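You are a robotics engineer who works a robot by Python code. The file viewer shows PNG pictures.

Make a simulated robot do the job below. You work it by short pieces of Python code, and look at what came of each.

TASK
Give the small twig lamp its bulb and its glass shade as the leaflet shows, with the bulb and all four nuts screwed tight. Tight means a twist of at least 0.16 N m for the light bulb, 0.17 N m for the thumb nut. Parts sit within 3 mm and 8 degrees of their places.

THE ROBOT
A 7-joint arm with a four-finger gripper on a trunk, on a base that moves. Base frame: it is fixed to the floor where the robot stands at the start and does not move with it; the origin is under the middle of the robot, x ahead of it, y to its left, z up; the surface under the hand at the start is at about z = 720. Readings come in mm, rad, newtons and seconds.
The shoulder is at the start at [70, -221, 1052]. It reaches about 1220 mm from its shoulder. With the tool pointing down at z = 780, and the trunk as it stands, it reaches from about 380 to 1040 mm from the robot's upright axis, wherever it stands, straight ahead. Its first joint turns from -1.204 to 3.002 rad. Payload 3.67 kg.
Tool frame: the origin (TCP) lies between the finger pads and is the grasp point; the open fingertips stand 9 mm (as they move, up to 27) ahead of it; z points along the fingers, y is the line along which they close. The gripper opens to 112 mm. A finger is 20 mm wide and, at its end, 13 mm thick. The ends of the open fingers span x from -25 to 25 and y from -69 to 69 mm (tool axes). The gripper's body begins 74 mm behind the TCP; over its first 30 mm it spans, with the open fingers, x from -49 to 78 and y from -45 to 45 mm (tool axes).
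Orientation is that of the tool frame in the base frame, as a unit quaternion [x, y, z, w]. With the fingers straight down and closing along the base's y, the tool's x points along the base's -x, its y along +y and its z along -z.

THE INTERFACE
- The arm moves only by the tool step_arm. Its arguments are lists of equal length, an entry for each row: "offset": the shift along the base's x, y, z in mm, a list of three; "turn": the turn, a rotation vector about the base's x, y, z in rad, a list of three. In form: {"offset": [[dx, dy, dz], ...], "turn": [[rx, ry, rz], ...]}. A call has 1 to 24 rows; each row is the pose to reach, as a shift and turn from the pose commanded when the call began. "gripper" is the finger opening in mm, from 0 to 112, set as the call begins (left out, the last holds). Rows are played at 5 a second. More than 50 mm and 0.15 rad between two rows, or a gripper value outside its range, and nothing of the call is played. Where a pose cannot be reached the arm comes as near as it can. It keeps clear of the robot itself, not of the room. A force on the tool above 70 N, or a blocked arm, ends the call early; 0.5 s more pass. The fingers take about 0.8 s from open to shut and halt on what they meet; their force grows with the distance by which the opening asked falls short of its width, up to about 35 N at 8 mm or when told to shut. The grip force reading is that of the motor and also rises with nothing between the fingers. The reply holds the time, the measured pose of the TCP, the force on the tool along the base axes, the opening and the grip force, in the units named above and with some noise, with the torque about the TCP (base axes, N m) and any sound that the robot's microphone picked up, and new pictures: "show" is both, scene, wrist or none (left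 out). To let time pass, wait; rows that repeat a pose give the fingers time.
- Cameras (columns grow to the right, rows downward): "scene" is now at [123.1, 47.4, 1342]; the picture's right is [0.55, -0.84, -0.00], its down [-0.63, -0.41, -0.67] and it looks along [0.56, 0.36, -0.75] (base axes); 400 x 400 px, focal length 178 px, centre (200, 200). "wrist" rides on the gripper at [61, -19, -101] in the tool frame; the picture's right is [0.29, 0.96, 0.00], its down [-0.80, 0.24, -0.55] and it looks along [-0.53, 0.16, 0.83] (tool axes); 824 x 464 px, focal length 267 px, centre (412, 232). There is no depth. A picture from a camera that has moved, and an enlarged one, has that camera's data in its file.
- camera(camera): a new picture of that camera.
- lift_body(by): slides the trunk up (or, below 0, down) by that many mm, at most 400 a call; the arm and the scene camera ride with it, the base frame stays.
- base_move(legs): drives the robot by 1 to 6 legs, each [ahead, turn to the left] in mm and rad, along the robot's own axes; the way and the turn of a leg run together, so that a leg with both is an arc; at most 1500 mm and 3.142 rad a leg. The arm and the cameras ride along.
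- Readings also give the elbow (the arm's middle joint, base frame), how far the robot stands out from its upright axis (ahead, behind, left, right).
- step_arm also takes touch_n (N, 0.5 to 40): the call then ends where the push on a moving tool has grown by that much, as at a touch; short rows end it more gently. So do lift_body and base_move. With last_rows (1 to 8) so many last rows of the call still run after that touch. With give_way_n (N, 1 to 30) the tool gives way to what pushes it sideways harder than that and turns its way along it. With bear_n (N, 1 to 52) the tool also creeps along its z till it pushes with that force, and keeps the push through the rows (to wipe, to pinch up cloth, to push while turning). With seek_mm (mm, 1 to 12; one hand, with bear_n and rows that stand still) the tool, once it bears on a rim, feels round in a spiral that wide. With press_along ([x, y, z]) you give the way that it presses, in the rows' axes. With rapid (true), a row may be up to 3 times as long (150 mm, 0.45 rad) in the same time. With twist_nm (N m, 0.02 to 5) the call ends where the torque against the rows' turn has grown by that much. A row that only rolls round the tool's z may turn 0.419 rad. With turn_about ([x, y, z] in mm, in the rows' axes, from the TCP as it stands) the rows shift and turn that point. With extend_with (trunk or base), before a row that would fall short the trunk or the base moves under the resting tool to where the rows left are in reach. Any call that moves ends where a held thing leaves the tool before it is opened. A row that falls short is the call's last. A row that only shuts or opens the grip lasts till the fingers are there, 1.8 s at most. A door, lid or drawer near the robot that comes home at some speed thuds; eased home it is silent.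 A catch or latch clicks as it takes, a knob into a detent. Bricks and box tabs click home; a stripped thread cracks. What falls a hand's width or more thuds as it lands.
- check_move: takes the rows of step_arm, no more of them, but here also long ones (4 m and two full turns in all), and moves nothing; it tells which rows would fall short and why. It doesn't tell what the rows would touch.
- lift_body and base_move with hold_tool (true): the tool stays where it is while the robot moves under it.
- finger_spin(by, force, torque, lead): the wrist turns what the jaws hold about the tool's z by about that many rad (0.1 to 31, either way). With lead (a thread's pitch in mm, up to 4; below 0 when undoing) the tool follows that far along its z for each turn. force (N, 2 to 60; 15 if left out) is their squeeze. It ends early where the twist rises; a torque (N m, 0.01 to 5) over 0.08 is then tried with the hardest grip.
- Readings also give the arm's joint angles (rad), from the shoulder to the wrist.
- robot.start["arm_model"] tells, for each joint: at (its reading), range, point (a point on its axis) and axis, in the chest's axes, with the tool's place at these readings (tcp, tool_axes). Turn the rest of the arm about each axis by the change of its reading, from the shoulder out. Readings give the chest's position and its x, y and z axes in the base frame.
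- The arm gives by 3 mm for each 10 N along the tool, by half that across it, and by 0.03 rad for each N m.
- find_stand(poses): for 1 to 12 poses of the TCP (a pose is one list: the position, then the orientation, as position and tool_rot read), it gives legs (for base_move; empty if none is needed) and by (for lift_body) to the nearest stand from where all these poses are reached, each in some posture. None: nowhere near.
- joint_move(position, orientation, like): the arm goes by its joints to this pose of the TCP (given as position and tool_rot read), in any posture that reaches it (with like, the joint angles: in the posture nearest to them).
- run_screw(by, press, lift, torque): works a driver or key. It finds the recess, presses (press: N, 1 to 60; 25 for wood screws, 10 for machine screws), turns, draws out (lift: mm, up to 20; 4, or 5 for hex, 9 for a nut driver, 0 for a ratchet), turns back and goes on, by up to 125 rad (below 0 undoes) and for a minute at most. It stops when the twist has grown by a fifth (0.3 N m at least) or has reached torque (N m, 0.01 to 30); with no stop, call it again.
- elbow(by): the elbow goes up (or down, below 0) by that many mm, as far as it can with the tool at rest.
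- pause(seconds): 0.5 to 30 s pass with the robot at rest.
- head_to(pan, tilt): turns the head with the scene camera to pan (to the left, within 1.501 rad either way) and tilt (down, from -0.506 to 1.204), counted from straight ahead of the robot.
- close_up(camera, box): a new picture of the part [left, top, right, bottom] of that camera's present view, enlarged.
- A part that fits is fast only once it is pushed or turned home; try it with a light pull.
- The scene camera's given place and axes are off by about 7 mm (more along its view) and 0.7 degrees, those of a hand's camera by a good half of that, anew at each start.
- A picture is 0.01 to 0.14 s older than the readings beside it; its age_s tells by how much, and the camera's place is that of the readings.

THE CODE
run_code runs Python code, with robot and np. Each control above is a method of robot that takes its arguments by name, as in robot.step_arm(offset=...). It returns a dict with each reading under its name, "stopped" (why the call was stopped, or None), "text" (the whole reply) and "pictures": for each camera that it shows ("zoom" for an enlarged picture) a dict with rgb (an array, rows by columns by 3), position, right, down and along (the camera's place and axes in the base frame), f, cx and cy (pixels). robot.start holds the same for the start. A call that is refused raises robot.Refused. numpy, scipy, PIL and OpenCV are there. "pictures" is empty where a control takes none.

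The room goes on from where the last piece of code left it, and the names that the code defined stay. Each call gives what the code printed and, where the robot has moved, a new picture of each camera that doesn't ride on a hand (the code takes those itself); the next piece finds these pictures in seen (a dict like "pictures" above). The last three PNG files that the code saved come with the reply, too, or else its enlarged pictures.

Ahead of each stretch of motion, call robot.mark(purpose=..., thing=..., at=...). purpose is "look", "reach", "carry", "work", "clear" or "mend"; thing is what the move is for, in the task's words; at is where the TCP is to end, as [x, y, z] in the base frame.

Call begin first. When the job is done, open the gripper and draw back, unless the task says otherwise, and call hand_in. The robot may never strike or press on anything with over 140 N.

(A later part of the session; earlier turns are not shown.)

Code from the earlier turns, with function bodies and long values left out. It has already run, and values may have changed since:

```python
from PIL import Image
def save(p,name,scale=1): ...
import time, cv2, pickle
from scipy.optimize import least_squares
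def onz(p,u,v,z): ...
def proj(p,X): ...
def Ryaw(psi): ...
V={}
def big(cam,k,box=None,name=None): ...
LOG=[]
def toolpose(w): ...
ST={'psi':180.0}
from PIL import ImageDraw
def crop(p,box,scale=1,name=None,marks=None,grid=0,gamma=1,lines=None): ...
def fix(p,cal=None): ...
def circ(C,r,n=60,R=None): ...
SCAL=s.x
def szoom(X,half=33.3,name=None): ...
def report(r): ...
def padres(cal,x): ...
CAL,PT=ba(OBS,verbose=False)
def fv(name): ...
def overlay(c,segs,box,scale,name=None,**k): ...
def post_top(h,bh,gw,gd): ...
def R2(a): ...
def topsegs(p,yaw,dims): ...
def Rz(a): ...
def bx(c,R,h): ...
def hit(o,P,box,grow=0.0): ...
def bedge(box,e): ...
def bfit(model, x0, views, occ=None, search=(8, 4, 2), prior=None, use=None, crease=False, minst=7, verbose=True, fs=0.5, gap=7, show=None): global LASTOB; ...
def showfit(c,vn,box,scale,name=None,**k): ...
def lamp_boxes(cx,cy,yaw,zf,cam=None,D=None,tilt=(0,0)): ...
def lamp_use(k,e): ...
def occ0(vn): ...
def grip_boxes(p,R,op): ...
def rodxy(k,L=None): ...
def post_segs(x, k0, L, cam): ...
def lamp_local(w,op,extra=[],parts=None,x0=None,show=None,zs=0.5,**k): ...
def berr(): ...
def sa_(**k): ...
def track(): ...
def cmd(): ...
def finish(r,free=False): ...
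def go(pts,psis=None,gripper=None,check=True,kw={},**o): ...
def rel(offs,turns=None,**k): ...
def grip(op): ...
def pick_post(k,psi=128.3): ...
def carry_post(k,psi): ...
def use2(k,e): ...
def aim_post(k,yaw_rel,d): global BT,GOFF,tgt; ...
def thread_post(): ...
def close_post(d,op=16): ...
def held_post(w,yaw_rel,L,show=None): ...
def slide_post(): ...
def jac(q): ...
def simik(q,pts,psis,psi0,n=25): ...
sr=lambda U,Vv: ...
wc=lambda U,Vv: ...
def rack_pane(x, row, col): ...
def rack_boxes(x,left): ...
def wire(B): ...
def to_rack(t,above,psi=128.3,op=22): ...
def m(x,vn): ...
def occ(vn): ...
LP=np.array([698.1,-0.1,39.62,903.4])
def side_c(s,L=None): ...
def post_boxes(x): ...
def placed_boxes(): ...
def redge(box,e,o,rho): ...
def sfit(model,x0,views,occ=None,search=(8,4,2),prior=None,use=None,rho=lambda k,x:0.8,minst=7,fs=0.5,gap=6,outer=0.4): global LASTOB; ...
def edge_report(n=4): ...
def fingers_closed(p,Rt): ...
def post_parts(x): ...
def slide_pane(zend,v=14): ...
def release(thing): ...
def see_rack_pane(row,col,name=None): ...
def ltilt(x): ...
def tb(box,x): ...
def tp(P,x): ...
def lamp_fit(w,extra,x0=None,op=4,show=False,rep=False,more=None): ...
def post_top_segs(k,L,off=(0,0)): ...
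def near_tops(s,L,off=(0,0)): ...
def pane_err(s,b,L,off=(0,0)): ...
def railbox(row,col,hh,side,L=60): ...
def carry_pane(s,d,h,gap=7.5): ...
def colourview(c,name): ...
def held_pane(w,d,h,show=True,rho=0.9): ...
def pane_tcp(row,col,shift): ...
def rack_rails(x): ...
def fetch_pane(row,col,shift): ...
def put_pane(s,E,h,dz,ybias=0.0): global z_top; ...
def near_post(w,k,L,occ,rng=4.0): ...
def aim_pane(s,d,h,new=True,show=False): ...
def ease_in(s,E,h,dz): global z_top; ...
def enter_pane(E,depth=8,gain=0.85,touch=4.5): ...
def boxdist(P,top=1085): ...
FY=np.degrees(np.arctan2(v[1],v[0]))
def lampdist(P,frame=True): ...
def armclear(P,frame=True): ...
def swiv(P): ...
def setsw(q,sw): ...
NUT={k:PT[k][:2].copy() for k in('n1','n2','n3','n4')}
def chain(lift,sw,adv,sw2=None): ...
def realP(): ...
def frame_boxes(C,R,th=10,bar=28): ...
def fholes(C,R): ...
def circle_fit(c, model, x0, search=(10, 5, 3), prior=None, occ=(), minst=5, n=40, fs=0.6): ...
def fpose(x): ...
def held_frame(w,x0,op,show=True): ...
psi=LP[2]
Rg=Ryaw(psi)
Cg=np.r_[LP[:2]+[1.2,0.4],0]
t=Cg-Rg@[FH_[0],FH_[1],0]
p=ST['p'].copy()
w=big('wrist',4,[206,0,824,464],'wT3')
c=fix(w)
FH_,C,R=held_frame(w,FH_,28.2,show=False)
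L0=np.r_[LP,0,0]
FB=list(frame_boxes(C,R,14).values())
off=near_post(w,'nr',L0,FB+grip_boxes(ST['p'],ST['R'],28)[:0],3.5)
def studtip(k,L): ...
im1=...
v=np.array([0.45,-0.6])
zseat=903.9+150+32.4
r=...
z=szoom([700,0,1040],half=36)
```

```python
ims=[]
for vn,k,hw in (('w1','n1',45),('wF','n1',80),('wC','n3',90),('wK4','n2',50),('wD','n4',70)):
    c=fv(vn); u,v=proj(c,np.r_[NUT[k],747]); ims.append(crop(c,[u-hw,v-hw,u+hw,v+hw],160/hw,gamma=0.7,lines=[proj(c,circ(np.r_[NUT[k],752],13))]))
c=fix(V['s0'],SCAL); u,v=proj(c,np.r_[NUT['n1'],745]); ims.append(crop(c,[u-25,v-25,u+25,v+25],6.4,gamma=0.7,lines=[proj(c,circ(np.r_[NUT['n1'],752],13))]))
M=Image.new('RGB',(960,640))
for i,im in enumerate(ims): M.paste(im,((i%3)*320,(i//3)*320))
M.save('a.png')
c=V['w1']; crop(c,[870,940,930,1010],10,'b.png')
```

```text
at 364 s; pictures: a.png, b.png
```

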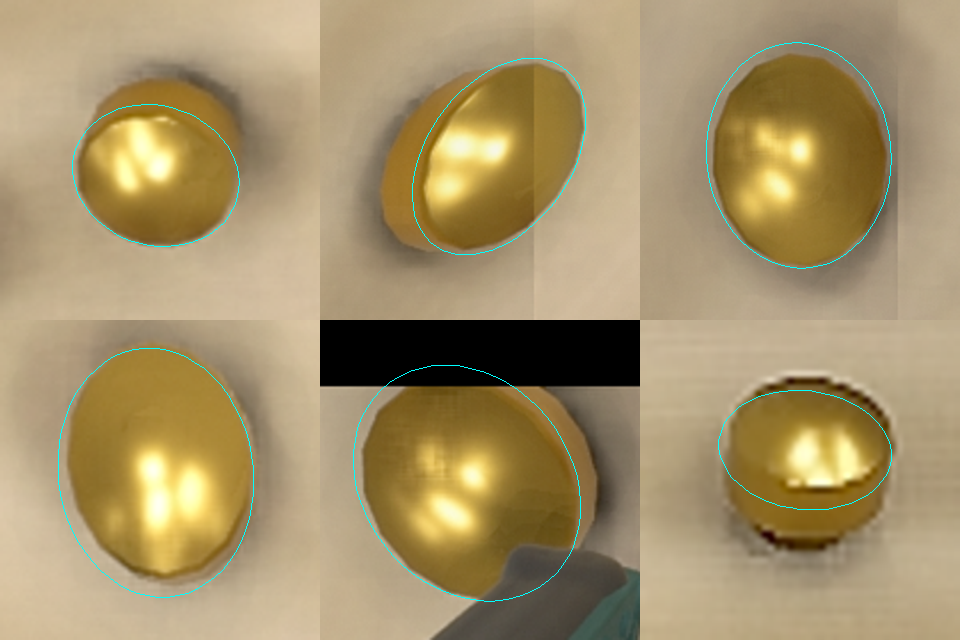

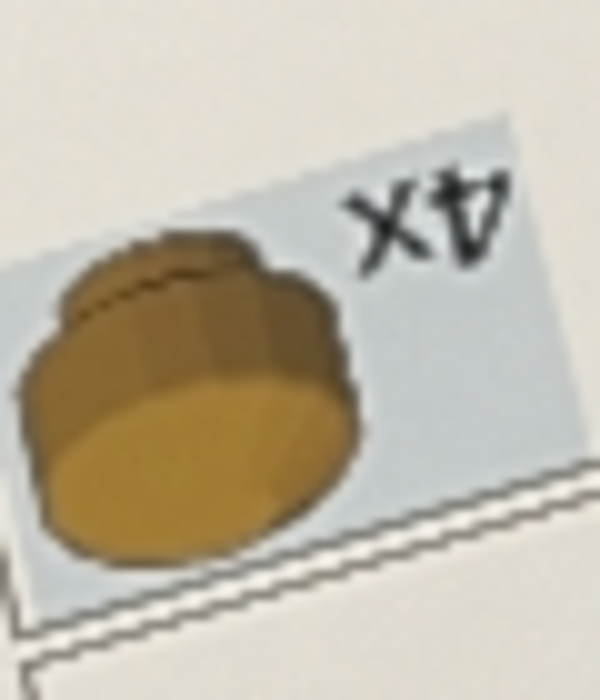

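```python
robot.mark(purpose='clear',thing='top frame',at=[float(ST['p'][0]),float(ST['p'][1]),1130.])
grip(42)
def predict(pts,psis):
    o=simik(ST['r']['joint angles'],pts,psis,ST['psi'],8); Q=np.array([a for a,_ in o]); cl=min(armclear(P) for _,P in o)
    print('predicted q',o[-1][0],'sw %.0f clear %.0f q6min %.2f q1max %.2f'%(swiv(o[-1][1]),cl,Q[:,5].min(),Q[:,0].max())); return cl
p=ST['p'].copy(); N=NUT['n1']; PSN=100.
cl=predict([[p[0],p[1],1125],[N[0],N[1],1110],[N[0],N[1],767]],[40,PSN,PSN])
robot.mark(purpose='reach',thing='thumb nut',at=[float(N[0]),float(N[1]),767.])
if cl>15:
    go([[p[0],p[1],1128],[N[0],N[1],1128],[N[0],N[1],815]],[ST['psi'],PSN-10,PSN],rnd=[18,70])
    print('clear now %.0f'%armclear(realP())); predict([[N[0],N[1],767]],[PSN])
    w=big('wrist',4,[309,60,515,292],'wN'); c=fix(w)
    crop(w,[0,0,824,928],0.9,'a.png',lines=[proj(c,circ(np.r_[N,753],12)),proj(c,circ(np.r_[N,741],12))])
```

```text
t 364.8 | p [ 648.69   63.75 1084.49] psi 39.81 tilt [ 0.1  -0.18] | rd [648.2, 61.5, 1085.1] F [-0.3, -0.3, 0.7] T [0.03, 0.01, -0.01] open 41.8 gf 0.0
    q [2.46 0.94 0.27 2.25 1.68 0.9  0.92] elbow [ 628. -312. 1604.] ['mean force: [0.0, 0.47, -0.07]']
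predicted q [ 1.62  0.47  0.59  1.56  1.66  0.62 -0.05] sw 42 clear 26 q6min 0.62 q1max 2.54
t 368.4 | p [698.73 279.1  814.2 ] psi 100.00 tilt [-0.08 -0.25] | rd [700.3, 278.7, 815.2] F [-0.7, 0.7, 0.3] T [0.02, -0.02, 0.0] open 41.8 gf 0.1
    q [ 1.7   0.5   0.6   1.63  1.67  0.66 -0.05] elbow [ 703.  -20. 1410.] 
clear now 48
predicted q [ 1.62  0.47  0.6   1.56  1.66  0.62 -0.05] sw 43 clear 25 q6min 0.62 q1max 1.69
at 368 s; pictures: scene, a.png
```

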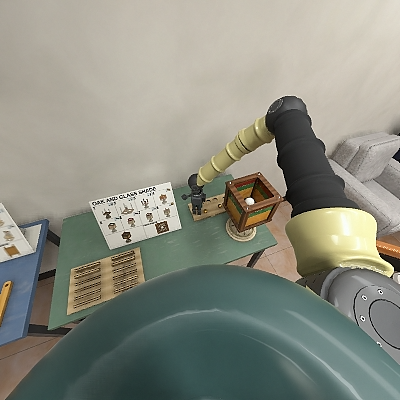

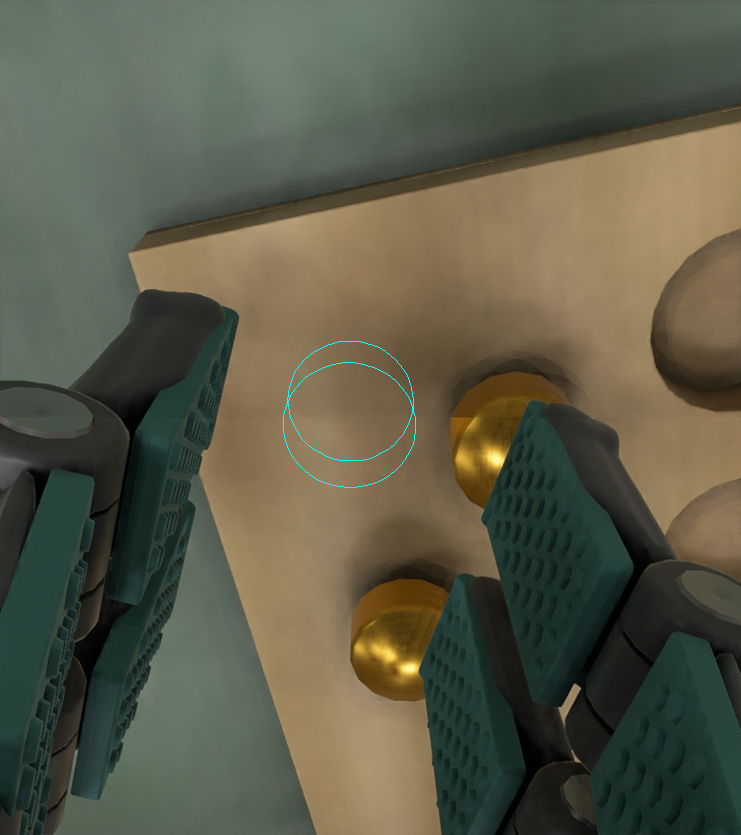

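```python
c=fix(V['wN'])
print(c['position'],c['along'],c['f'],c['cx'],c['cy'],c['rgb'].shape, toolpose(V['wN']))
lines=[]
for k in NUT:
    lines.append(proj(c,circ(np.r_[NUT[k],753.5],12)))
bn=np.array([PT['b_fl'],PT['b_nl'],PT['b_nr']])
lines.append(proj(c,np.linspace(bn[0],bn[1],20)));lines.append(proj(c,np.linspace(bn[1],bn[2],20)))
H,W=c['rgb'].shape[:2]
crop(c,[0,0,W,H],min(1,1200/W),'a.png',lines=lines,grid=100)
s=szoom(np.r_[760,200,745],33.3,'sN')
lines=[proj(s,circ(np.r_[NUT[k],753.5],12)) for k in NUT]
lines.append(proj(s,np.linspace(bn[0],bn[1],20)));lines.append(proj(s,np.linspace(bn[1],bn[2],20)))
crop(s,[0,0,400,400],2.4,'b.png',lines=lines,grid=50)
w=robot.camera(camera='wrist')['pictures']['wrist']
c2=fix(w)
lines=[proj(c2,circ(np.r_[NUT[k],753.5],12)) for k in NUT]
lines.append(proj(c2,np.linspace(bn[0],bn[1],20)));lines.append(proj(c2,np.linspace(bn[1],bn[2],20)))
crop(c2,[0,0,824,464],1.6,'c.png',lines=lines,grid=50)
```

```text
[672.28 341.12 917.25] [ 0.25 -0.5  -0.83] 1069.3 412.0 688.0 (928, 824, 3) (array([698.73, 279.1 , 814.2 ]), array([[-0.17,  0.98, -0.  ],
       [ 0.98,  0.17, -0.  ],
       [-0.  , -0.  , -1.  ]]))
at 368 s; pictures: a.png, b.png, c.png
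```

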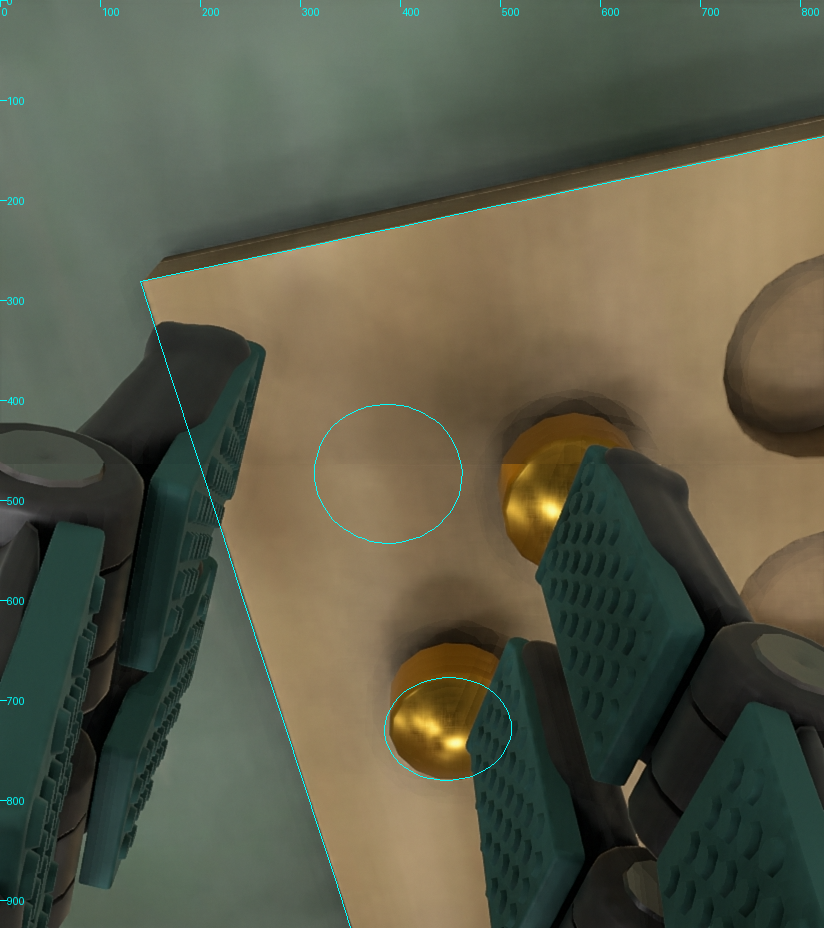

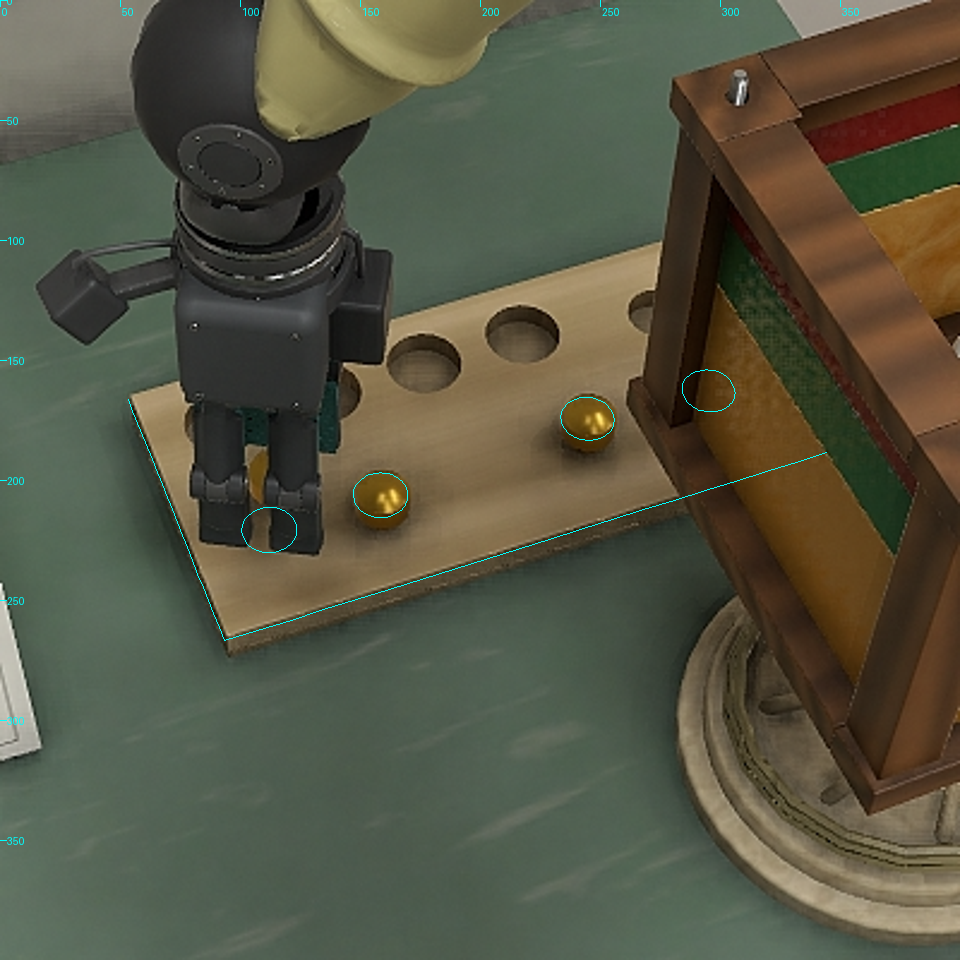

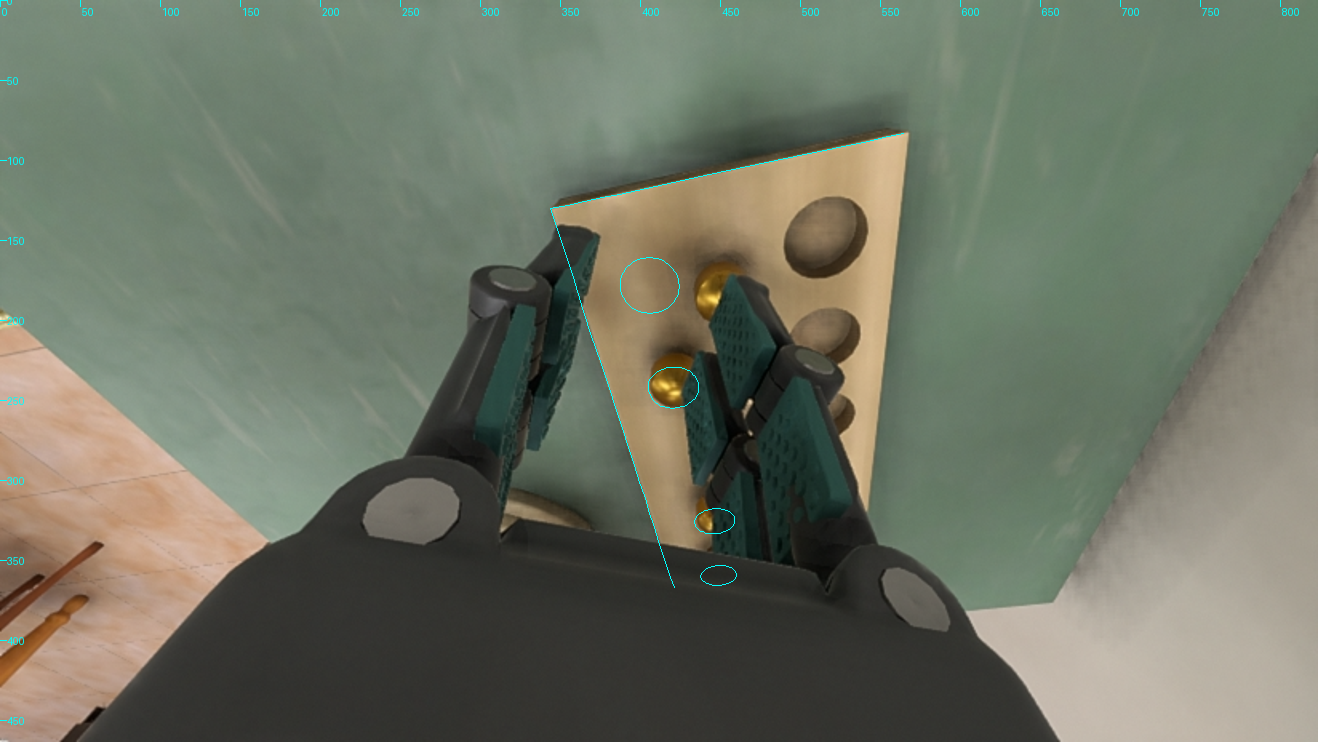

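```python
print(list(V.keys()))
c=fix(V['wN'])
print(onz(c,572,495,753.5), onz(c,450,728,753.5))
ims=[]
for k,v in V.items():
    try:
        cam=v.get('cam','wrist' if v['rgb'].shape[1]%824==0 else 'scene')
        cc=fix(v,SCAL) if cam=='scene' else fix(v)
        X=np.array([715,280,747.]); d=(X-cc['position'])@cc['along']
        if d<=0: continue
        u,vv=proj(cc,X); H,W=v['rgb'].shape[:2]
        h=cc['f']*60/d
        if not(0<u<W and 0<vv<H): continue
        im=crop(cc,[u-h,vv-h,u+h,vv+h],150/(2*h),lines=[proj(cc,circ(np.r_[NUT['n1'],753.5],12))]).resize((150,150))
        ImageDraw.Draw(im).text((2,2),k,fill=(255,255,255)); ims.append(im)
    except Exception as e: print(k,e)
n=len(ims); cols=8; M=Image.new('RGB',(150*cols,150*((n+cols-1)//cols)))
for i,im in enumerate(ims): M.paste(im,(150*(i%cols),150*(i//cols)))
M.save('a.png'); print(n)
```

```text
['w0', 's0', 's0b', 's1', 'w1', 'wA_', 'wA', 'wB', 's2', 'wC', 'wD', 'wE', 'wF', 'sF', 'wG', 'wH', 'wI', 'wJ', 'wK', 'wK4', 'sR', 'wR1', 'wP', 'wT', 'wT2', 'wT3', 'wN', 'sN']
[728.16 289.46 753.5 ] [732.53 238.66 753.5 ]
12
at 368 s; pictures: a.png
```

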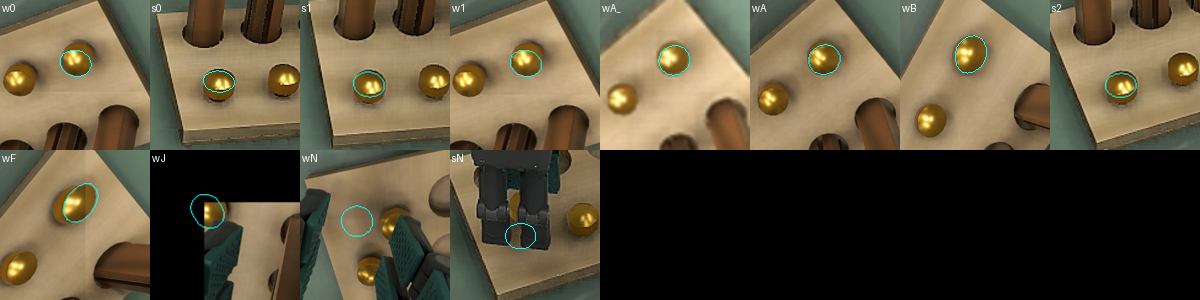

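```python
print(type(LOG),len(LOG)); print(LOG[-1] if len(str(LOG[-1]))<600 else str(LOG[-1])[:600])
c=fix(V['wN'])
crop(c,[470,380,690,600],4,'a.png',grid=20,gamma=0.8,lines=[proj(c,circ(np.r_[728.2,289.5,753.5],12)),proj(c,circ(np.r_[728.2,289.5,741],12))])
crop(c,[340,600,560,820],4,'b.png',grid=20,gamma=0.8,lines=[proj(c,circ(np.r_[732.5,238.2,753.5],12)),proj(c,circ(np.r_[732.5,238.2,741],12))])
```

```text
<class 'list'> 137
{'stopped': None, 'text': "clock: 368.4\nposition: [700.3, 278.7, 815.2]\ntool_rot: [0.643, 0.766, -0.002, 0.001]\nft_force: [-0.7, 0.7, 0.3]\nft_torque: [0.02, -0.02, 0.0]\nopening: 41.8\ngrasp_force: 0.1\njoint angles: [1.698, 0.501, 0.602, 1.634, 1.674, 0.665, -0.051]\nelbow: [702.7, -20.4, 1410.4]\njoints allow a turn about the tool's z of: [3.84, -2.967]\ntrunk travel left (down, up): [-833.0, 7.0]\nrobot x, y, heading: [4.1, -1.7, 0.673]\nstands out: [788.0, 280.0, 300.0, 550.0]\nchest position: [-0.2, -0.2, 1383.1]\nchest axes: [[0.7836, 0.6212, -0.0002], [-0.6212, 0.7836, 0.0002], [0.0
at 368 s; pictures: a.png, b.png
```

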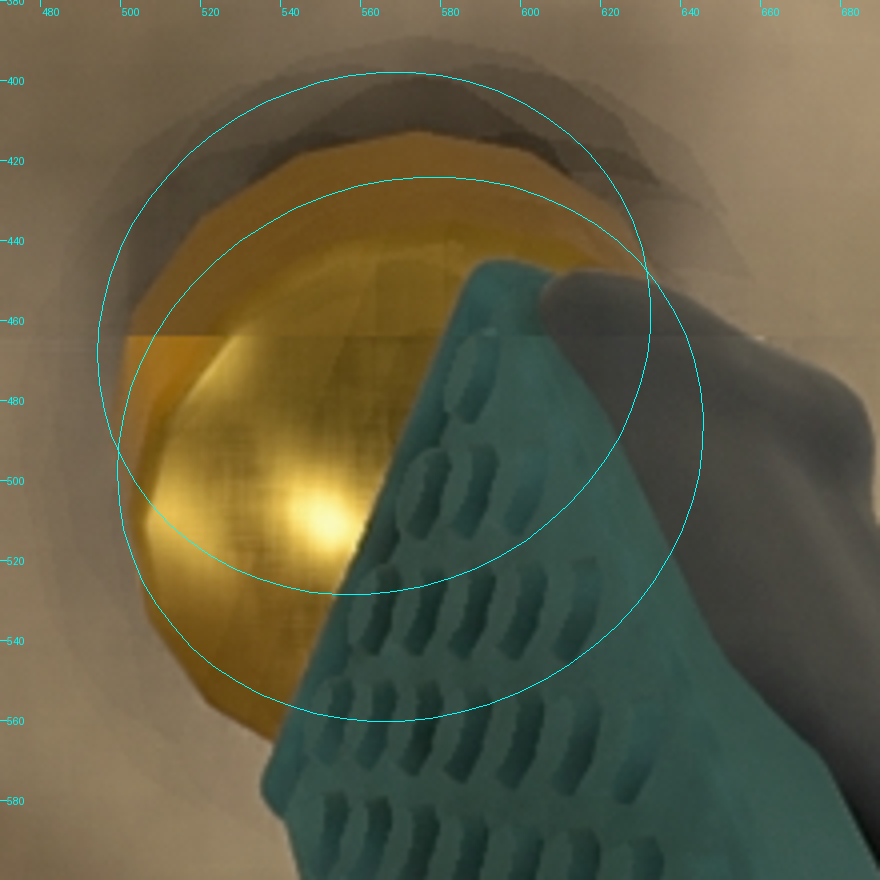

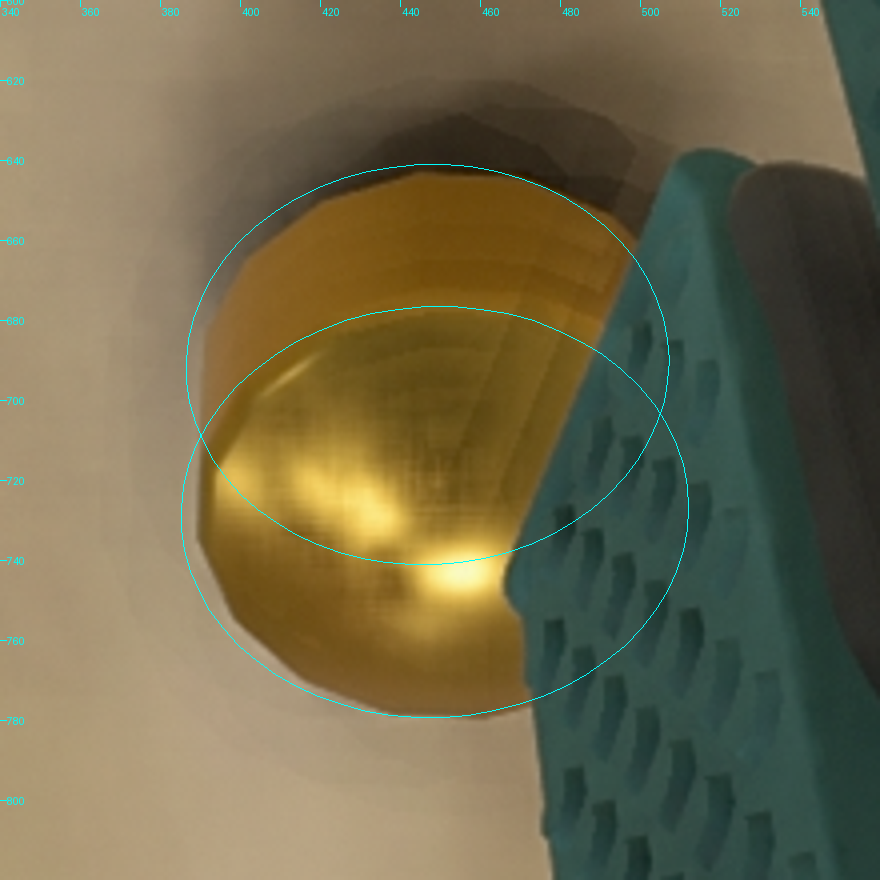

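```python
from scipy.spatial import ConvexHull
def nut_sil(c,xy,r=11.8,z0=741,z1=753.3):
    P=np.r_[proj(c,circ(np.r_[xy,z0],r)),proj(c,circ(np.r_[xy,z1],r))]
    h=ConvexHull(P); return h
def nut_fit(c,pts,x0,r=11.8):
    pts=np.array(pts,float)
    def res(x):
        h=nut_sil(c,x[:2],x[2] if len(x)>2 else r); return (pts@h.equations[:,:2].T+h.equations[:,2]).max(1)
    s=least_squares(res,x0); print(s.x,np.round(s.fun,1)); return s.x
f=lambda P,o:[(o[0]+a/4,o[1]+b/4) for a,b in P]
p1=f([(130,315),(203,217),(302,153),(418,131),(533,153),(119,420),(146,615),(207,704),(275,742)],(470,380))
p2=f([(205,340),(246,262),(321,202),(417,171),(521,178),(611,215),(198,538),(236,623),(304,684),(395,717),(487,719),(530,705)],(340,600))
x1=nut_fit(c,p1,[728,289,11.8]); x2=nut_fit(c,p2,[732,238,11.8])
x1=nut_fit(c,p1,[728,289],x2[2])
for i,r in enumerate(LOG):
    try:
        p=np.array(r['position'])
        if np.hypot(p[0]-700,p[1]-279)<260: print(i,r['clock'],p,r['opening'],r['stopped'],r['ft_force'], [l for l in r['text'].split('\n') if 'sound' in l or 'heard' in l])
    except Exception as e: print(i,e)
```

```text
[730.25 287.64  12.13] [ 0.9 -0.5 -0.4 -0.3  0.6 -1.   1.1  0.7 -1.2]
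[733.43 238.36  12.06] [ 0.4 -0.5 -0.6 -0.2 -0.2  0.9  0.6 -0.2  0.1  0.3  0.2 -1.1]
[730.16 287.64] [ 0.8 -0.6 -0.4 -0.2  1.  -1.   1.1  0.9 -0.9]
3 13.3 [ 570.7  229.4 1159.9] 111.8 None [0.1, -0.4, 0.4] []
4 15.7 [ 713.1  132.7 1158.6] 111.8 None [0.5, 0.6, 0.4] []
5 18.7 [ 713.4  132.4 1157.7] 111.8 None [0.0, 0.1, 0.8] []
6 20.8 [880.1 145.9 977.8] 63.7 None [-0.2, 0.4, 0.4] []
7 23.3 [885.8 147.8 802.3] 63.7 None [0.0, 0.6, 0.7] []
8 24.2 [884.3 150.  799.9] 46.4 None [0.9, -0.1, 3.0] []
15 72.3 [760.5 323.9 863.2] 67.0 None [0.7, 0.8, 0.6] []
16 73.4 [762.  323.9 862.7] 23.8 None [0.2, -0.1, -0.7] []
23 89.2 [792.1 285.  863.1] 44.4 None [-0.5, 0.8, 0.6] []
24 90.4 [791.8 285.2 863.1] 23.9 None [0.3, -0.2, 0.3] []
29 103.9 [822.1 243.7 861.9] 44.2 None [0.0, -0.9, -0.3] []
30 105.1 [823.8 245.  861.1] 24.0 None [0.6, 0.1, 0.2] []
35 119.2 [855.6 204.9 861.6] 44.2 None [-0.4, 0.2, -0.8] []
36 119.7 [854.2 205.2 862.9] 23.9 None [-0.3, 0.0, 0.9] []
37 123.9 [ 709.9  111.5 1229.3] 23.9 None [-1.0, 0.8, -0.4] []
38 126.7 [ 709.9  113.9 1181. ] 23.9 None [-0.4, -0.6, 0.6] []
39 129.4 [ 709.4  112.  1043.2] 23.9 None [0.1, -4.7, 1.4] []
40 130.3 [ 711.4  112.3 1042.2] 40.5 None [-0.2, 0.1, -0.5] []
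50 160.7 [ 771.1   41.5 1149.9] 4.0 None [0.2, 0.0, -1.4] []
51 162.4 [ 769.7   39.8 1131.9] 4.0 None [-0.1, 0.0, -1.3] []
52 165.3 [770.   40.4 991.4] 4.0 None [-0.3, 0.5, 0.8] []
53 166.0 [770.1  39.  990. ] 20.0 None [-0.6, -0.6, 0.4] []
54 169.8 [ 465.8  381.2 1076.1] 20.0 None [0.6, -0.1, 0.1] []
62 190.8 [ 467.4  337.9 1077.3] 20.0 None [0.5, -0.9, 0.0] []
65 200.4 [ 641.1   54.6 1148.4] 3.8 None [-0.5, 0.3, -0.9] []
66 201.7 [ 641.2   54.4 1141.6] 3.8 stopped in row 4: the force on the tool changed by as much as was asked; the commanded pose now lies on the row's line, as far along as the tool got [0.1, -0.1, -1.2] []
67 204.1 [ 640.5   55.4 1132.4] 3.8 None [-0.6, -0.5, -1.0] []
68 207.0 [641.3  56.7 991.3] 3.8 None [0.0, 0.0, -0.7] []
69 207.6 [640.   54.5 991.8] 20.2 None [0.3, 0.3, -0.1] []
78 233.9 [ 761.    52.4 1101.6] 3.9 None [-0.2, -0.5, -0.2] []
79 235.5 [ 762.2   50.8 1088. ] 3.9 None [0.0, -0.5, -1.6] []
80 237.2 [ 762.6   48.9 1027. ] 3.9 None [-0.5, -0.2, 0.4] []
81 237.8 [ 764.1   50.2 1028.2] 19.9 None [0.0, -0.5, 0.3] []
93 271.9 [ 648.8   61.8 1107.1] 4.2 None [-0.1, -0.6, 0.6] []
94 273.3 [ 648.6   59.5 1099.9] 4.2 stopped in row 5: the force on the tool changed by as much as was asked; the commanded pose now lies on the row's line, as far along as the tool got [0.3, 0.1, -0.5] []
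95 274.6 [ 648.7   60.8 1098.9] 4.2 stopped in row 4: the force on the tool changed by as much as was asked; the commanded pose now lies on the row's line, as far along as the tool got [-0.1, 0.7, -0.4] []
96 276.5 [ 648.2   61.3 1090.1] 4.2 None [-0.4, -0.5, -0.1] []
97 278.1 [ 648.2   62.7 1030.4] 4.2 None [0.0, 1.8, -1.0] []
98 278.6 [ 649.    59.8 1030. ] 19.9 None [-0.4, -0.7, -0.7] []
107 305.0 [ 760.7   51.4 1104.9] 4.2 None [-0.3, 0.2, -1.3] []
108 306.6 [ 762.9   50.7 1090.7] 4.2 None [0.4, 0.6, -0.4] []
109 308.0 [ 763.9   49.3 1063.3] 4.2 None [0.0, -0.6, -0.3] []
110 308.7 [ 764.    49.  1063.2] 19.9 None [-1.0, 0.1, 0.9] []
122 341.4 [ 649.1   61.3 1105.5] 3.9 None [-0.9, -0.1, -1.2] []
123 343.0 [ 647.    61.4 1090.1] 3.9 None [-0.6, -0.3, -0.7] []
124 344.4 [ 649.3   60.5 1063.1] 3.9 None [0.2, -0.2, 0.1] []
125 345.0 [ 648.9   61.8 1062.8] 19.7 None [0.1, -0.2, 0.2] []
126 346.9 [ 649.    62.2 1173.2] 19.7 None [0.6, 0.0, 0.2] []
127 350.0 [ 649.2   61.8 1173.3] 19.7 None [-0.2, -0.3, -0.6] []
128 353.5 [441.4 275.6 786. ] 46.1 None [0.0, -0.5, -0.2] []
129 354.7 [444.  276.6 750.2] 46.1 None [-0.4, -0.3, 0.5] []
130 355.4 [443.5 276.2 750.3] 28.2 None [-0.1, -0.5, 0.0] []
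131 356.9 [443.7 277.6 810.7] 28.2 None [-0.7, -0.2, -2.1] []
132 361.2 [ 645.9   63.4 1120.9] 28.2 None [0.1, -0.5, -1.0] []
133 363.1 [ 647.    62.2 1099.5] 28.2 None [0.5, 1.2, -2.4] []
134 364.3 [ 648.8   62.7 1085.4] 28.2 None [-0.9, -0.4, -0.5] []
135 364.8 [ 648.2   61.5 1085.1] 41.8 None [-0.3, -0.3, 0.7] []
136 368.4 [700.3 278.7 815.2] 41.8 None [-0.7, 0.7, 0.3] []
at 368 s; pictures: none, as the robot has not moved
```

```python
NUT['n1']=np.array([730.0,287.5])
robot.mark(purpose='reach',thing='thumb nut',at=[730.0,287.5,767])
r=go([[730.0,287.5,800],[730.0,287.5,767.5]],100)
print(ST['p'],ST['psi'])
w=big('wrist',4,[309,150,515,380],'wN2')
c=fix(w); H,W=c['rgb'].shape[:2]
p,R=toolpose(w)
crop(c,[0,0,W,H],1,'a.png',grid=50,lines=[proj(c,circ(np.r_[p[:2],753.3],12)),proj(c,circ(np.r_[p[:2],741],12))])
```

```text
t 369.4 | p [730.47 287.38 768.02] psi 100.10 tilt [-0.11 -0.29] | rd [732.1, 287.2, 767.3] F [-0.5, -0.2, -0.2] T [-0.03, -0.02, 0.02] open 41.8 gf 0.1
    q [ 1.6   0.48  0.64  1.48  1.73  0.66 -0.16] elbow [ 697.  -11. 1366.] 
[730.47 287.38 768.02] 100.09540595243199
at 369 s; pictures: scene, a.png
```

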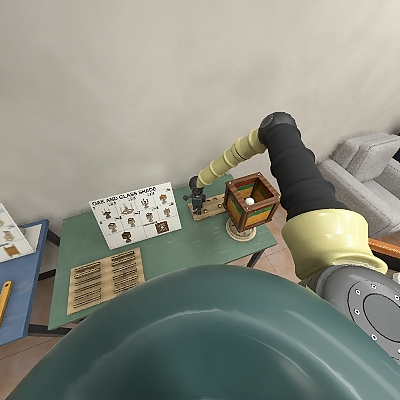

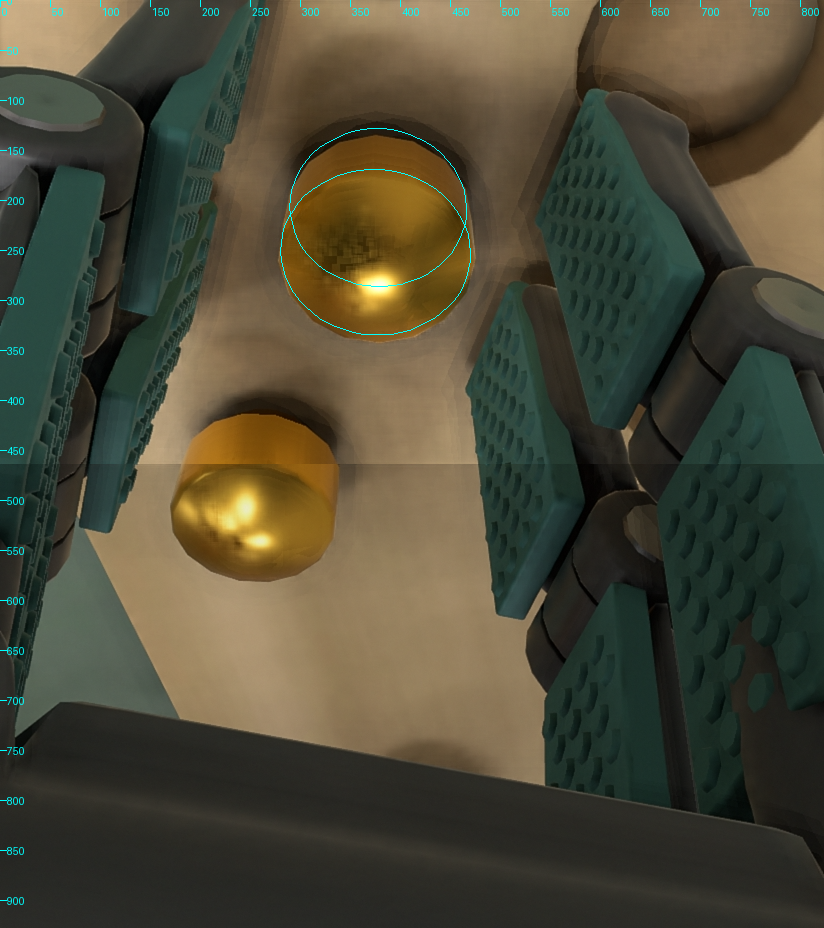

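```python
r=grip(17)
w=big('wrist',4,[309,130,515,246],'wN3')
c=fix(w); H,W=c['rgb'].shape[:2]
p,R=toolpose(w)
crop(c,[150,50,650,464],2,'a.png',grid=50,lines=[proj(c,circ(np.r_[p[:2],753.3],12)),proj(c,circ(np.r_[p[:2],741],12))])
for b in grip_boxes(p,R,r['opening']): print(b if not isinstance(b,np.ndarray) else b.shape)
```

```text
t 369.9 | p [730.06 287.68 767.42] psi 100.09 tilt [-0.17 -0.12] | rd [729.9, 287.0, 768.6] F [-0.1, -1.1, 1.8] T [0.01, 0.0, 0.01] open 21.9 gf 14.9
    q [ 1.6   0.48  0.64  1.48  1.72  0.66 -0.16] elbow [ 700.  -12. 1368.] ['mean force: [0.09, -0.17, 0.03]']
(array([730.4 , 287.92, 887.42]), array([[-0.18,  0.98, -0.  ],
       [ 0.98,  0.18, -0.  ],
       [-0.  , -0.  , -1.  ]]), array([33., 46., 45.]))
(array([715.  , 269.76, 763.12]), array([[-0.18,  0.98, -0.  ],
       [ 0.98,  0.18, -0.  ],
       [-0.  , -0.  , -1.  ]]), array([11. ,  7.5, 23. ]))
(array([708.18, 268.59, 788.14]), array([[-0.18,  0.98, -0.  ],
       [ 0.98,  0.18, -0.  ],
       [-0.  , -0.  , -1.  ]]), array([12., 10., 10.]))
(array([708.22, 268.63, 811.83]), array([[-0.18,  0.98,  0.12],
       [ 0.98,  0.17,  0.02],
       [-0.  ,  0.12, -0.99]]), array([12.  , 11.  , 31.88]))
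(array([709.75, 299.3 , 763.08]), array([[-0.18,  0.98, -0.  ],
       [ 0.98,  0.18, -0.  ],
       [-0.  , -0.  , -1.  ]]), array([11. ,  7.5, 23. ]))
(array([702.93, 298.12, 788.1 ]), array([[-0.18,  0.98, -0.  ],
       [ 0.98,  0.18, -0.  ],
       [-0.  , -0.  , -1.  ]]), array([12., 10., 10.]))
(array([702.97, 298.17, 811.79]), array([[-0.18,  0.98,  0.12],
       [ 0.98,  0.17,  0.02],
       [-0.  ,  0.12, -0.99]]), array([12.  , 11.  , 31.88]))
(array([750.34, 276.05, 763.  ]), array([[-0.18,  0.98, -0.  ],
       [ 0.98,  0.18, -0.  ],
       [-0.  , -0.  , -1.  ]]), array([11. ,  7.5, 23. ]))
(array([757.31, 277.32, 787.98]), array([[-0.18,  0.98, -0.  ],
       [ 0.98,  0.18, -0.  ],
       [-0.  , -0.  , -1.  ]]), array([12., 10., 10.]))
(array([757.4 , 277.38, 811.67]), array([[-0.18,  0.98, -0.13],
       [ 0.98,  0.17, -0.02],
       [-0.  , -0.13, -0.99]]), array([12.  , 11.  , 31.88]))
(array([745.09, 305.58, 762.96]), array([[-0.18,  0.98, -0.  ],
       [ 0.98,  0.18, -0.  ],
       [-0.  , -0.  , -1.  ]]), array([11. ,  7.5, 23. ]))
(array([752.05, 306.86, 787.94]), array([[-0.18,  0.98, -0.  ],
       [ 0.98,  0.18, -0.  ],
       [-0.  , -0.  , -1.  ]]), array([12., 10., 10.]))
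(array([752.15, 306.91, 811.63]), array([[-0.18,  0.98, -0.13],
       [ 0.98,  0.17, -0.02],
       [-0.  , -0.13, -0.99]]), array([12.  , 11.  , 31.88]))
at 370 s; pictures: scene, a.png
```

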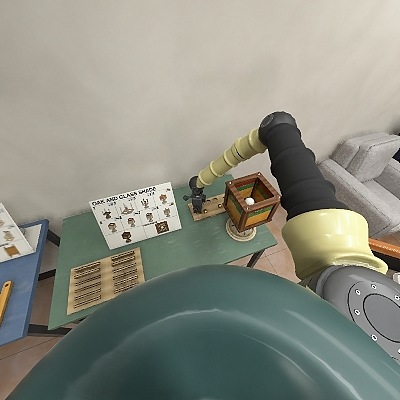

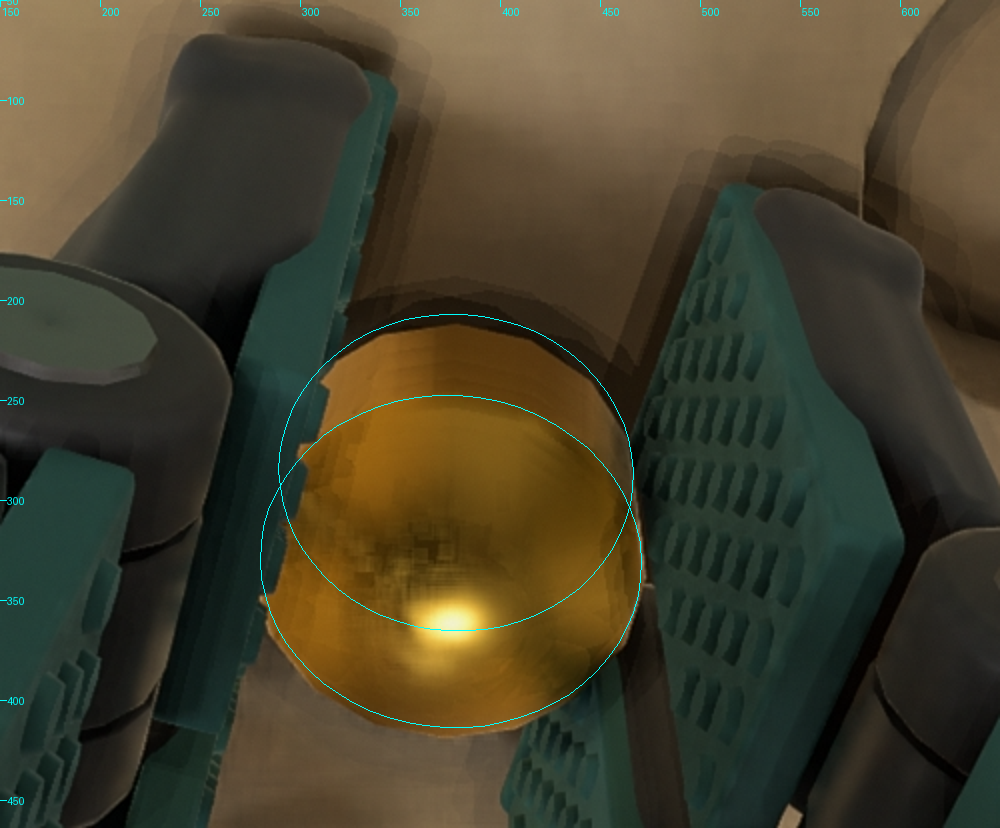

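```python
t=np.array(rodxy('nl'))[:2]; print(t)
pts=[[730,287.6,860],[640,190,1160],[t[0],t[1],1160],[t[0],t[1],1142]]
cl=predict(pts,[100,100,100,100])
assert cl>15
robot.mark(purpose='carry',thing='thumb nut',at=[float(t[0]),float(t[1]),1101])
r=go(pts,[100,100,100,100],rnd=[50,80,15])
w=big('wrist',3,[275,0,549,309],'wS1')
c=fix(w); H,W=c['rgb'].shape[:2]
p,R=toolpose(w)
crop(c,[0,0,W,H],1,'a.png',grid=50,lines=[proj(c,circ(np.r_[t,1079],3)),proj(c,circ(np.r_[t,1067.5],3))])
```

```text
[585.46  10.51]
predicted q [ 2.67  1.23  0.29  2.43  1.62  1.21 -0.1 ] sw 69 clear 31 q6min 0.66 q1max 2.71
t 373.9 | p [ 584.95    9.95 1140.81] psi 99.58 tilt [0.06 0.01] | rd [587.3, 10.2, 1143.2] F [-0.3, 0.1, -0.9] T [-0.01, 0.03, 0.01] open 21.9 gf 15.4
    q [ 2.67  1.22  0.27  2.43  1.61  1.19 -0.08] elbow [ 585. -440. 1546.]
at 374 s; pictures: scene, a.png
```

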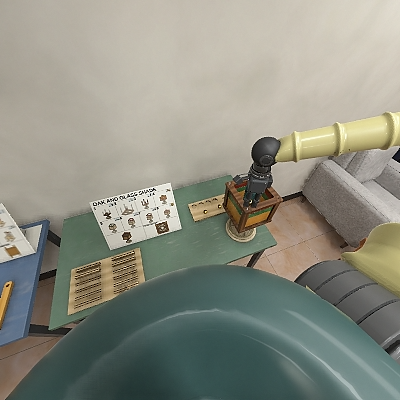

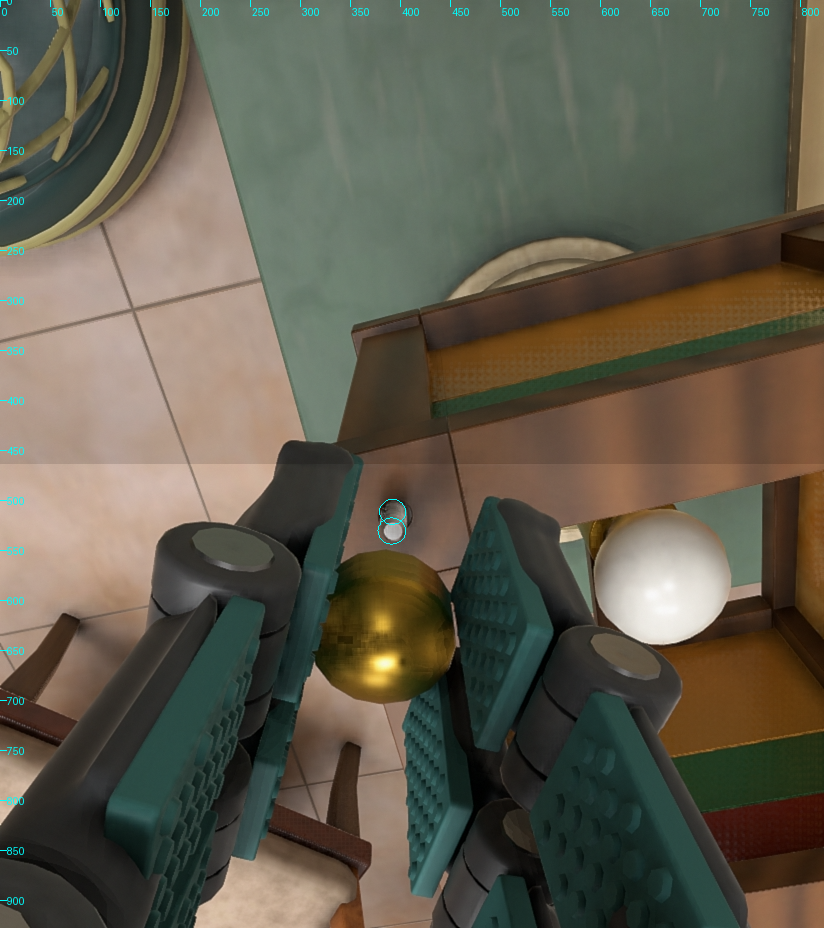

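```python
w=big('wrist',6,[340,158,477,235],'wS1b'); c=fix(w); p,R=toolpose(w); H,W=c['rgb'].shape[:2]; print(H,W,p)
crop(c,[250,0,570,400],2.5,'a.png',grid=20,gamma=0.8,lines=[proj(c,circ(np.r_[t,1079],3)),proj(c,circ(np.r_[t,1067.5],3)),proj(c,circ(p+R@[0,0,14.1],12,R=R)),proj(c,circ(p+R@[0,0,26.4],12,R=R))])
s=szoom(np.r_[t,1095],12,'sS1')
crop(s,[0,0,400,400],2,'b.png',grid=20,gamma=0.8,lines=[proj(s,circ(np.r_[t,1079],3)),proj(s,circ(np.r_[t,1067.5],3)),proj(s,circ(p+R@[0,0,14.1],12,R=R)),proj(s,circ(p+R@[0,0,26.4],12,R=R))])
```

```text
464 824 [ 584.95    9.95 1140.81]
at 374 s; pictures: a.png, b.png
```

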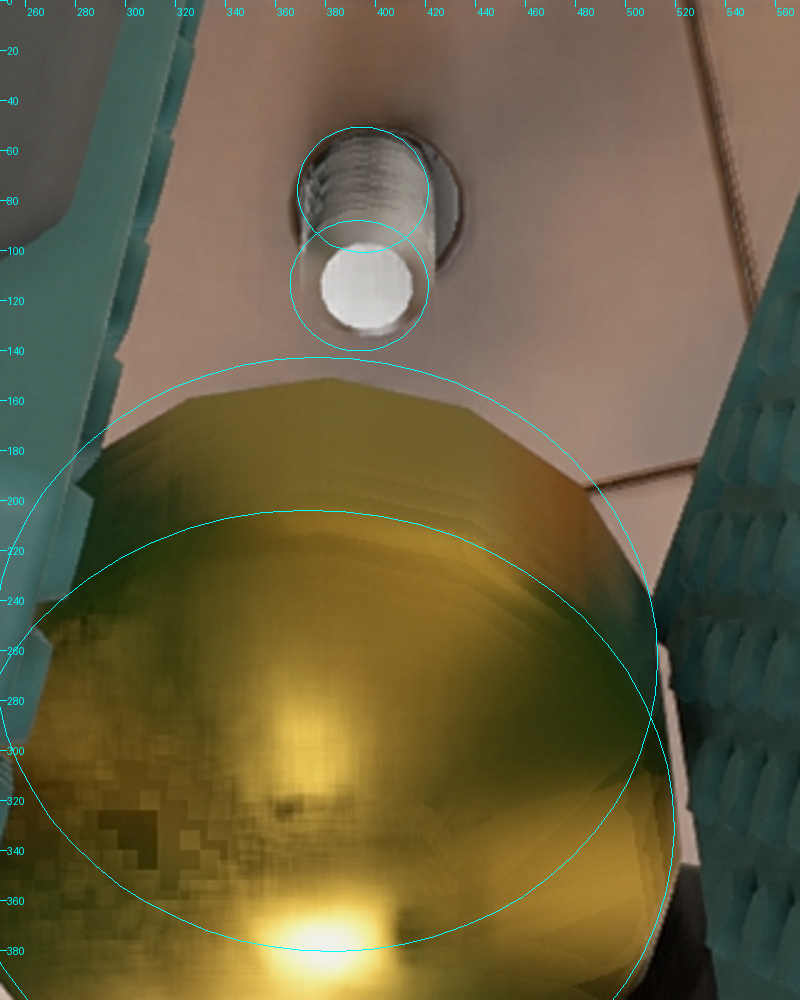

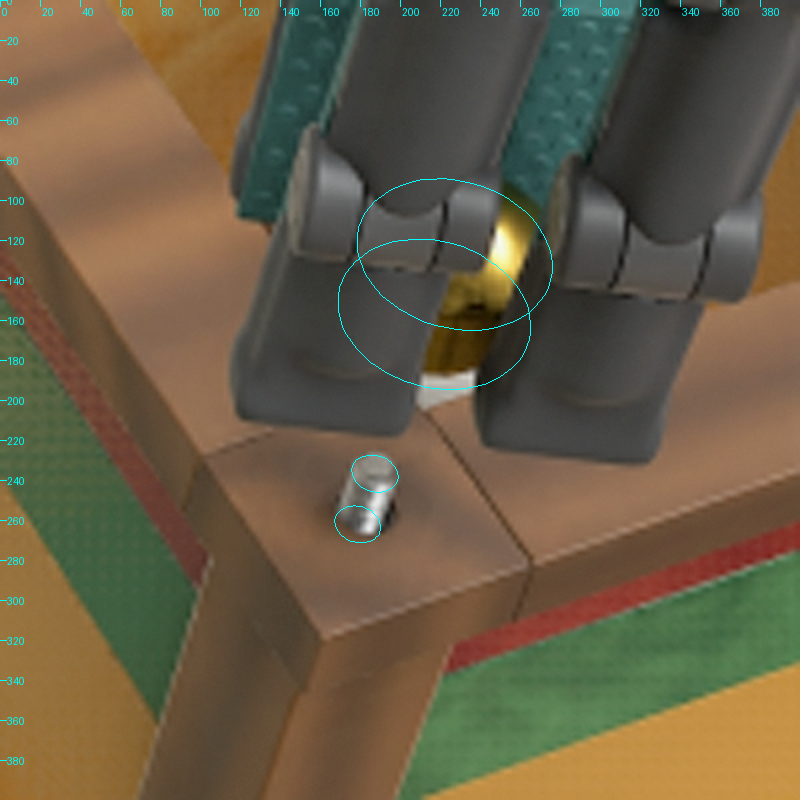

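```python
def nut_in_hand(w,search=(14,6,3),z0=14.1,z1=26.4,show=None):
    c=fix(w); p,R=toolpose(w); img=cv2.GaussianBlur(c['rgb'].astype(np.float32),(0,0),0.9); H,W=img.shape[:2]
    x=np.zeros(2); cam=R.T@(c['position']-p); a0=np.arctan2(cam[1],cam[0])
    A=np.r_[a0+np.radians(np.linspace(-35,55,19)),a0+np.pi+np.radians(np.linspace(-55,55,21))]; Z=np.r_[[z1]*19,[z0]*21]
    def P(x,dA=0): return p+np.stack([x[0]+11.95*np.cos(A+dA),x[1]+11.95*np.sin(A+dA),Z],1)@R.T
    for sr in search:
        sr=sr*c['f']/1600
        Q=proj(c,P(x)); T=proj(c,P(x,0.01))-Q; N=np.stack([-T[:,1],T[:,0]],1); N/=np.linalg.norm(N,axis=1)[:,None]
        ok=(Q[:,0]>sr+3)&(Q[:,0]<W-sr-3)&(Q[:,1]>sr+3)&(Q[:,1]<H-sr-3)
        s=np.arange(-sr-0.5,sr+0.51,0.25); G=Q[:,None]+s[None,:,None]*N[:,None]-0.5
        pr=cv2.remap(img,G[...,0].astype(np.float32),G[...,1].astype(np.float32),cv2.INTER_CUBIC); g=np.linalg.norm(pr[:,4:]-pr[:,:-4],axis=2); j=g.argmax(1)
        ok&=(g.max(1)>3)&(j>0)&(j<g.shape[1]-1); E=Q+N*s[2:-2][j][:,None]
        x=least_squares(lambda x:((proj(c,P(x))-E)*N).sum(1)[ok],x,loss='cauchy',f_scale=max(1.2,sr/4)).x
    print('nut in tool',x,ok[:19].sum(),ok[19:].sum())
    return x
w=big('wrist',4,[309,152,515,268],'wS1c'); xn=nut_in_hand(w); xn2=nut_in_hand(V['wS1b']); xn3=nut_in_hand(V['wN3'])
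c=fix(V['wS1b']); p,R=toolpose(V['wS1b'])
S=onz(c,396.5,114.3,1079); Nn=p+R@[xn[0],xn[1],33.7]; print(S,Nn,S-Nn, R[:,2])
for z in (1078,1080): print(onz(c,396.5,114.3,z))
print(cmd(), ST['p'])
```

```text
nut in tool [-0.76  0.12] 19 21
nut in tool [-0.75  0.13] 19 17
nut in tool [-0.7  0.1] 19 20
[ 585.72   10.67 1079.  ] [ 585.23    9.23 1107.11] [  0.5    1.44 -28.11] [ 0.  0. -1.]
[ 585.89   10.3  1078.  ]
[ 585.56   11.04 1080.  ]
(array([ 585.38,   10.42, 1141.8 ]), array([[-0.17,  0.99,  0.  ],
       [ 0.99,  0.17,  0.  ],
       [-0.  ,  0.  , -1.  ]])) [ 584.95    9.95 1140.81]
at 374 s; pictures: 902_zoom.png
```

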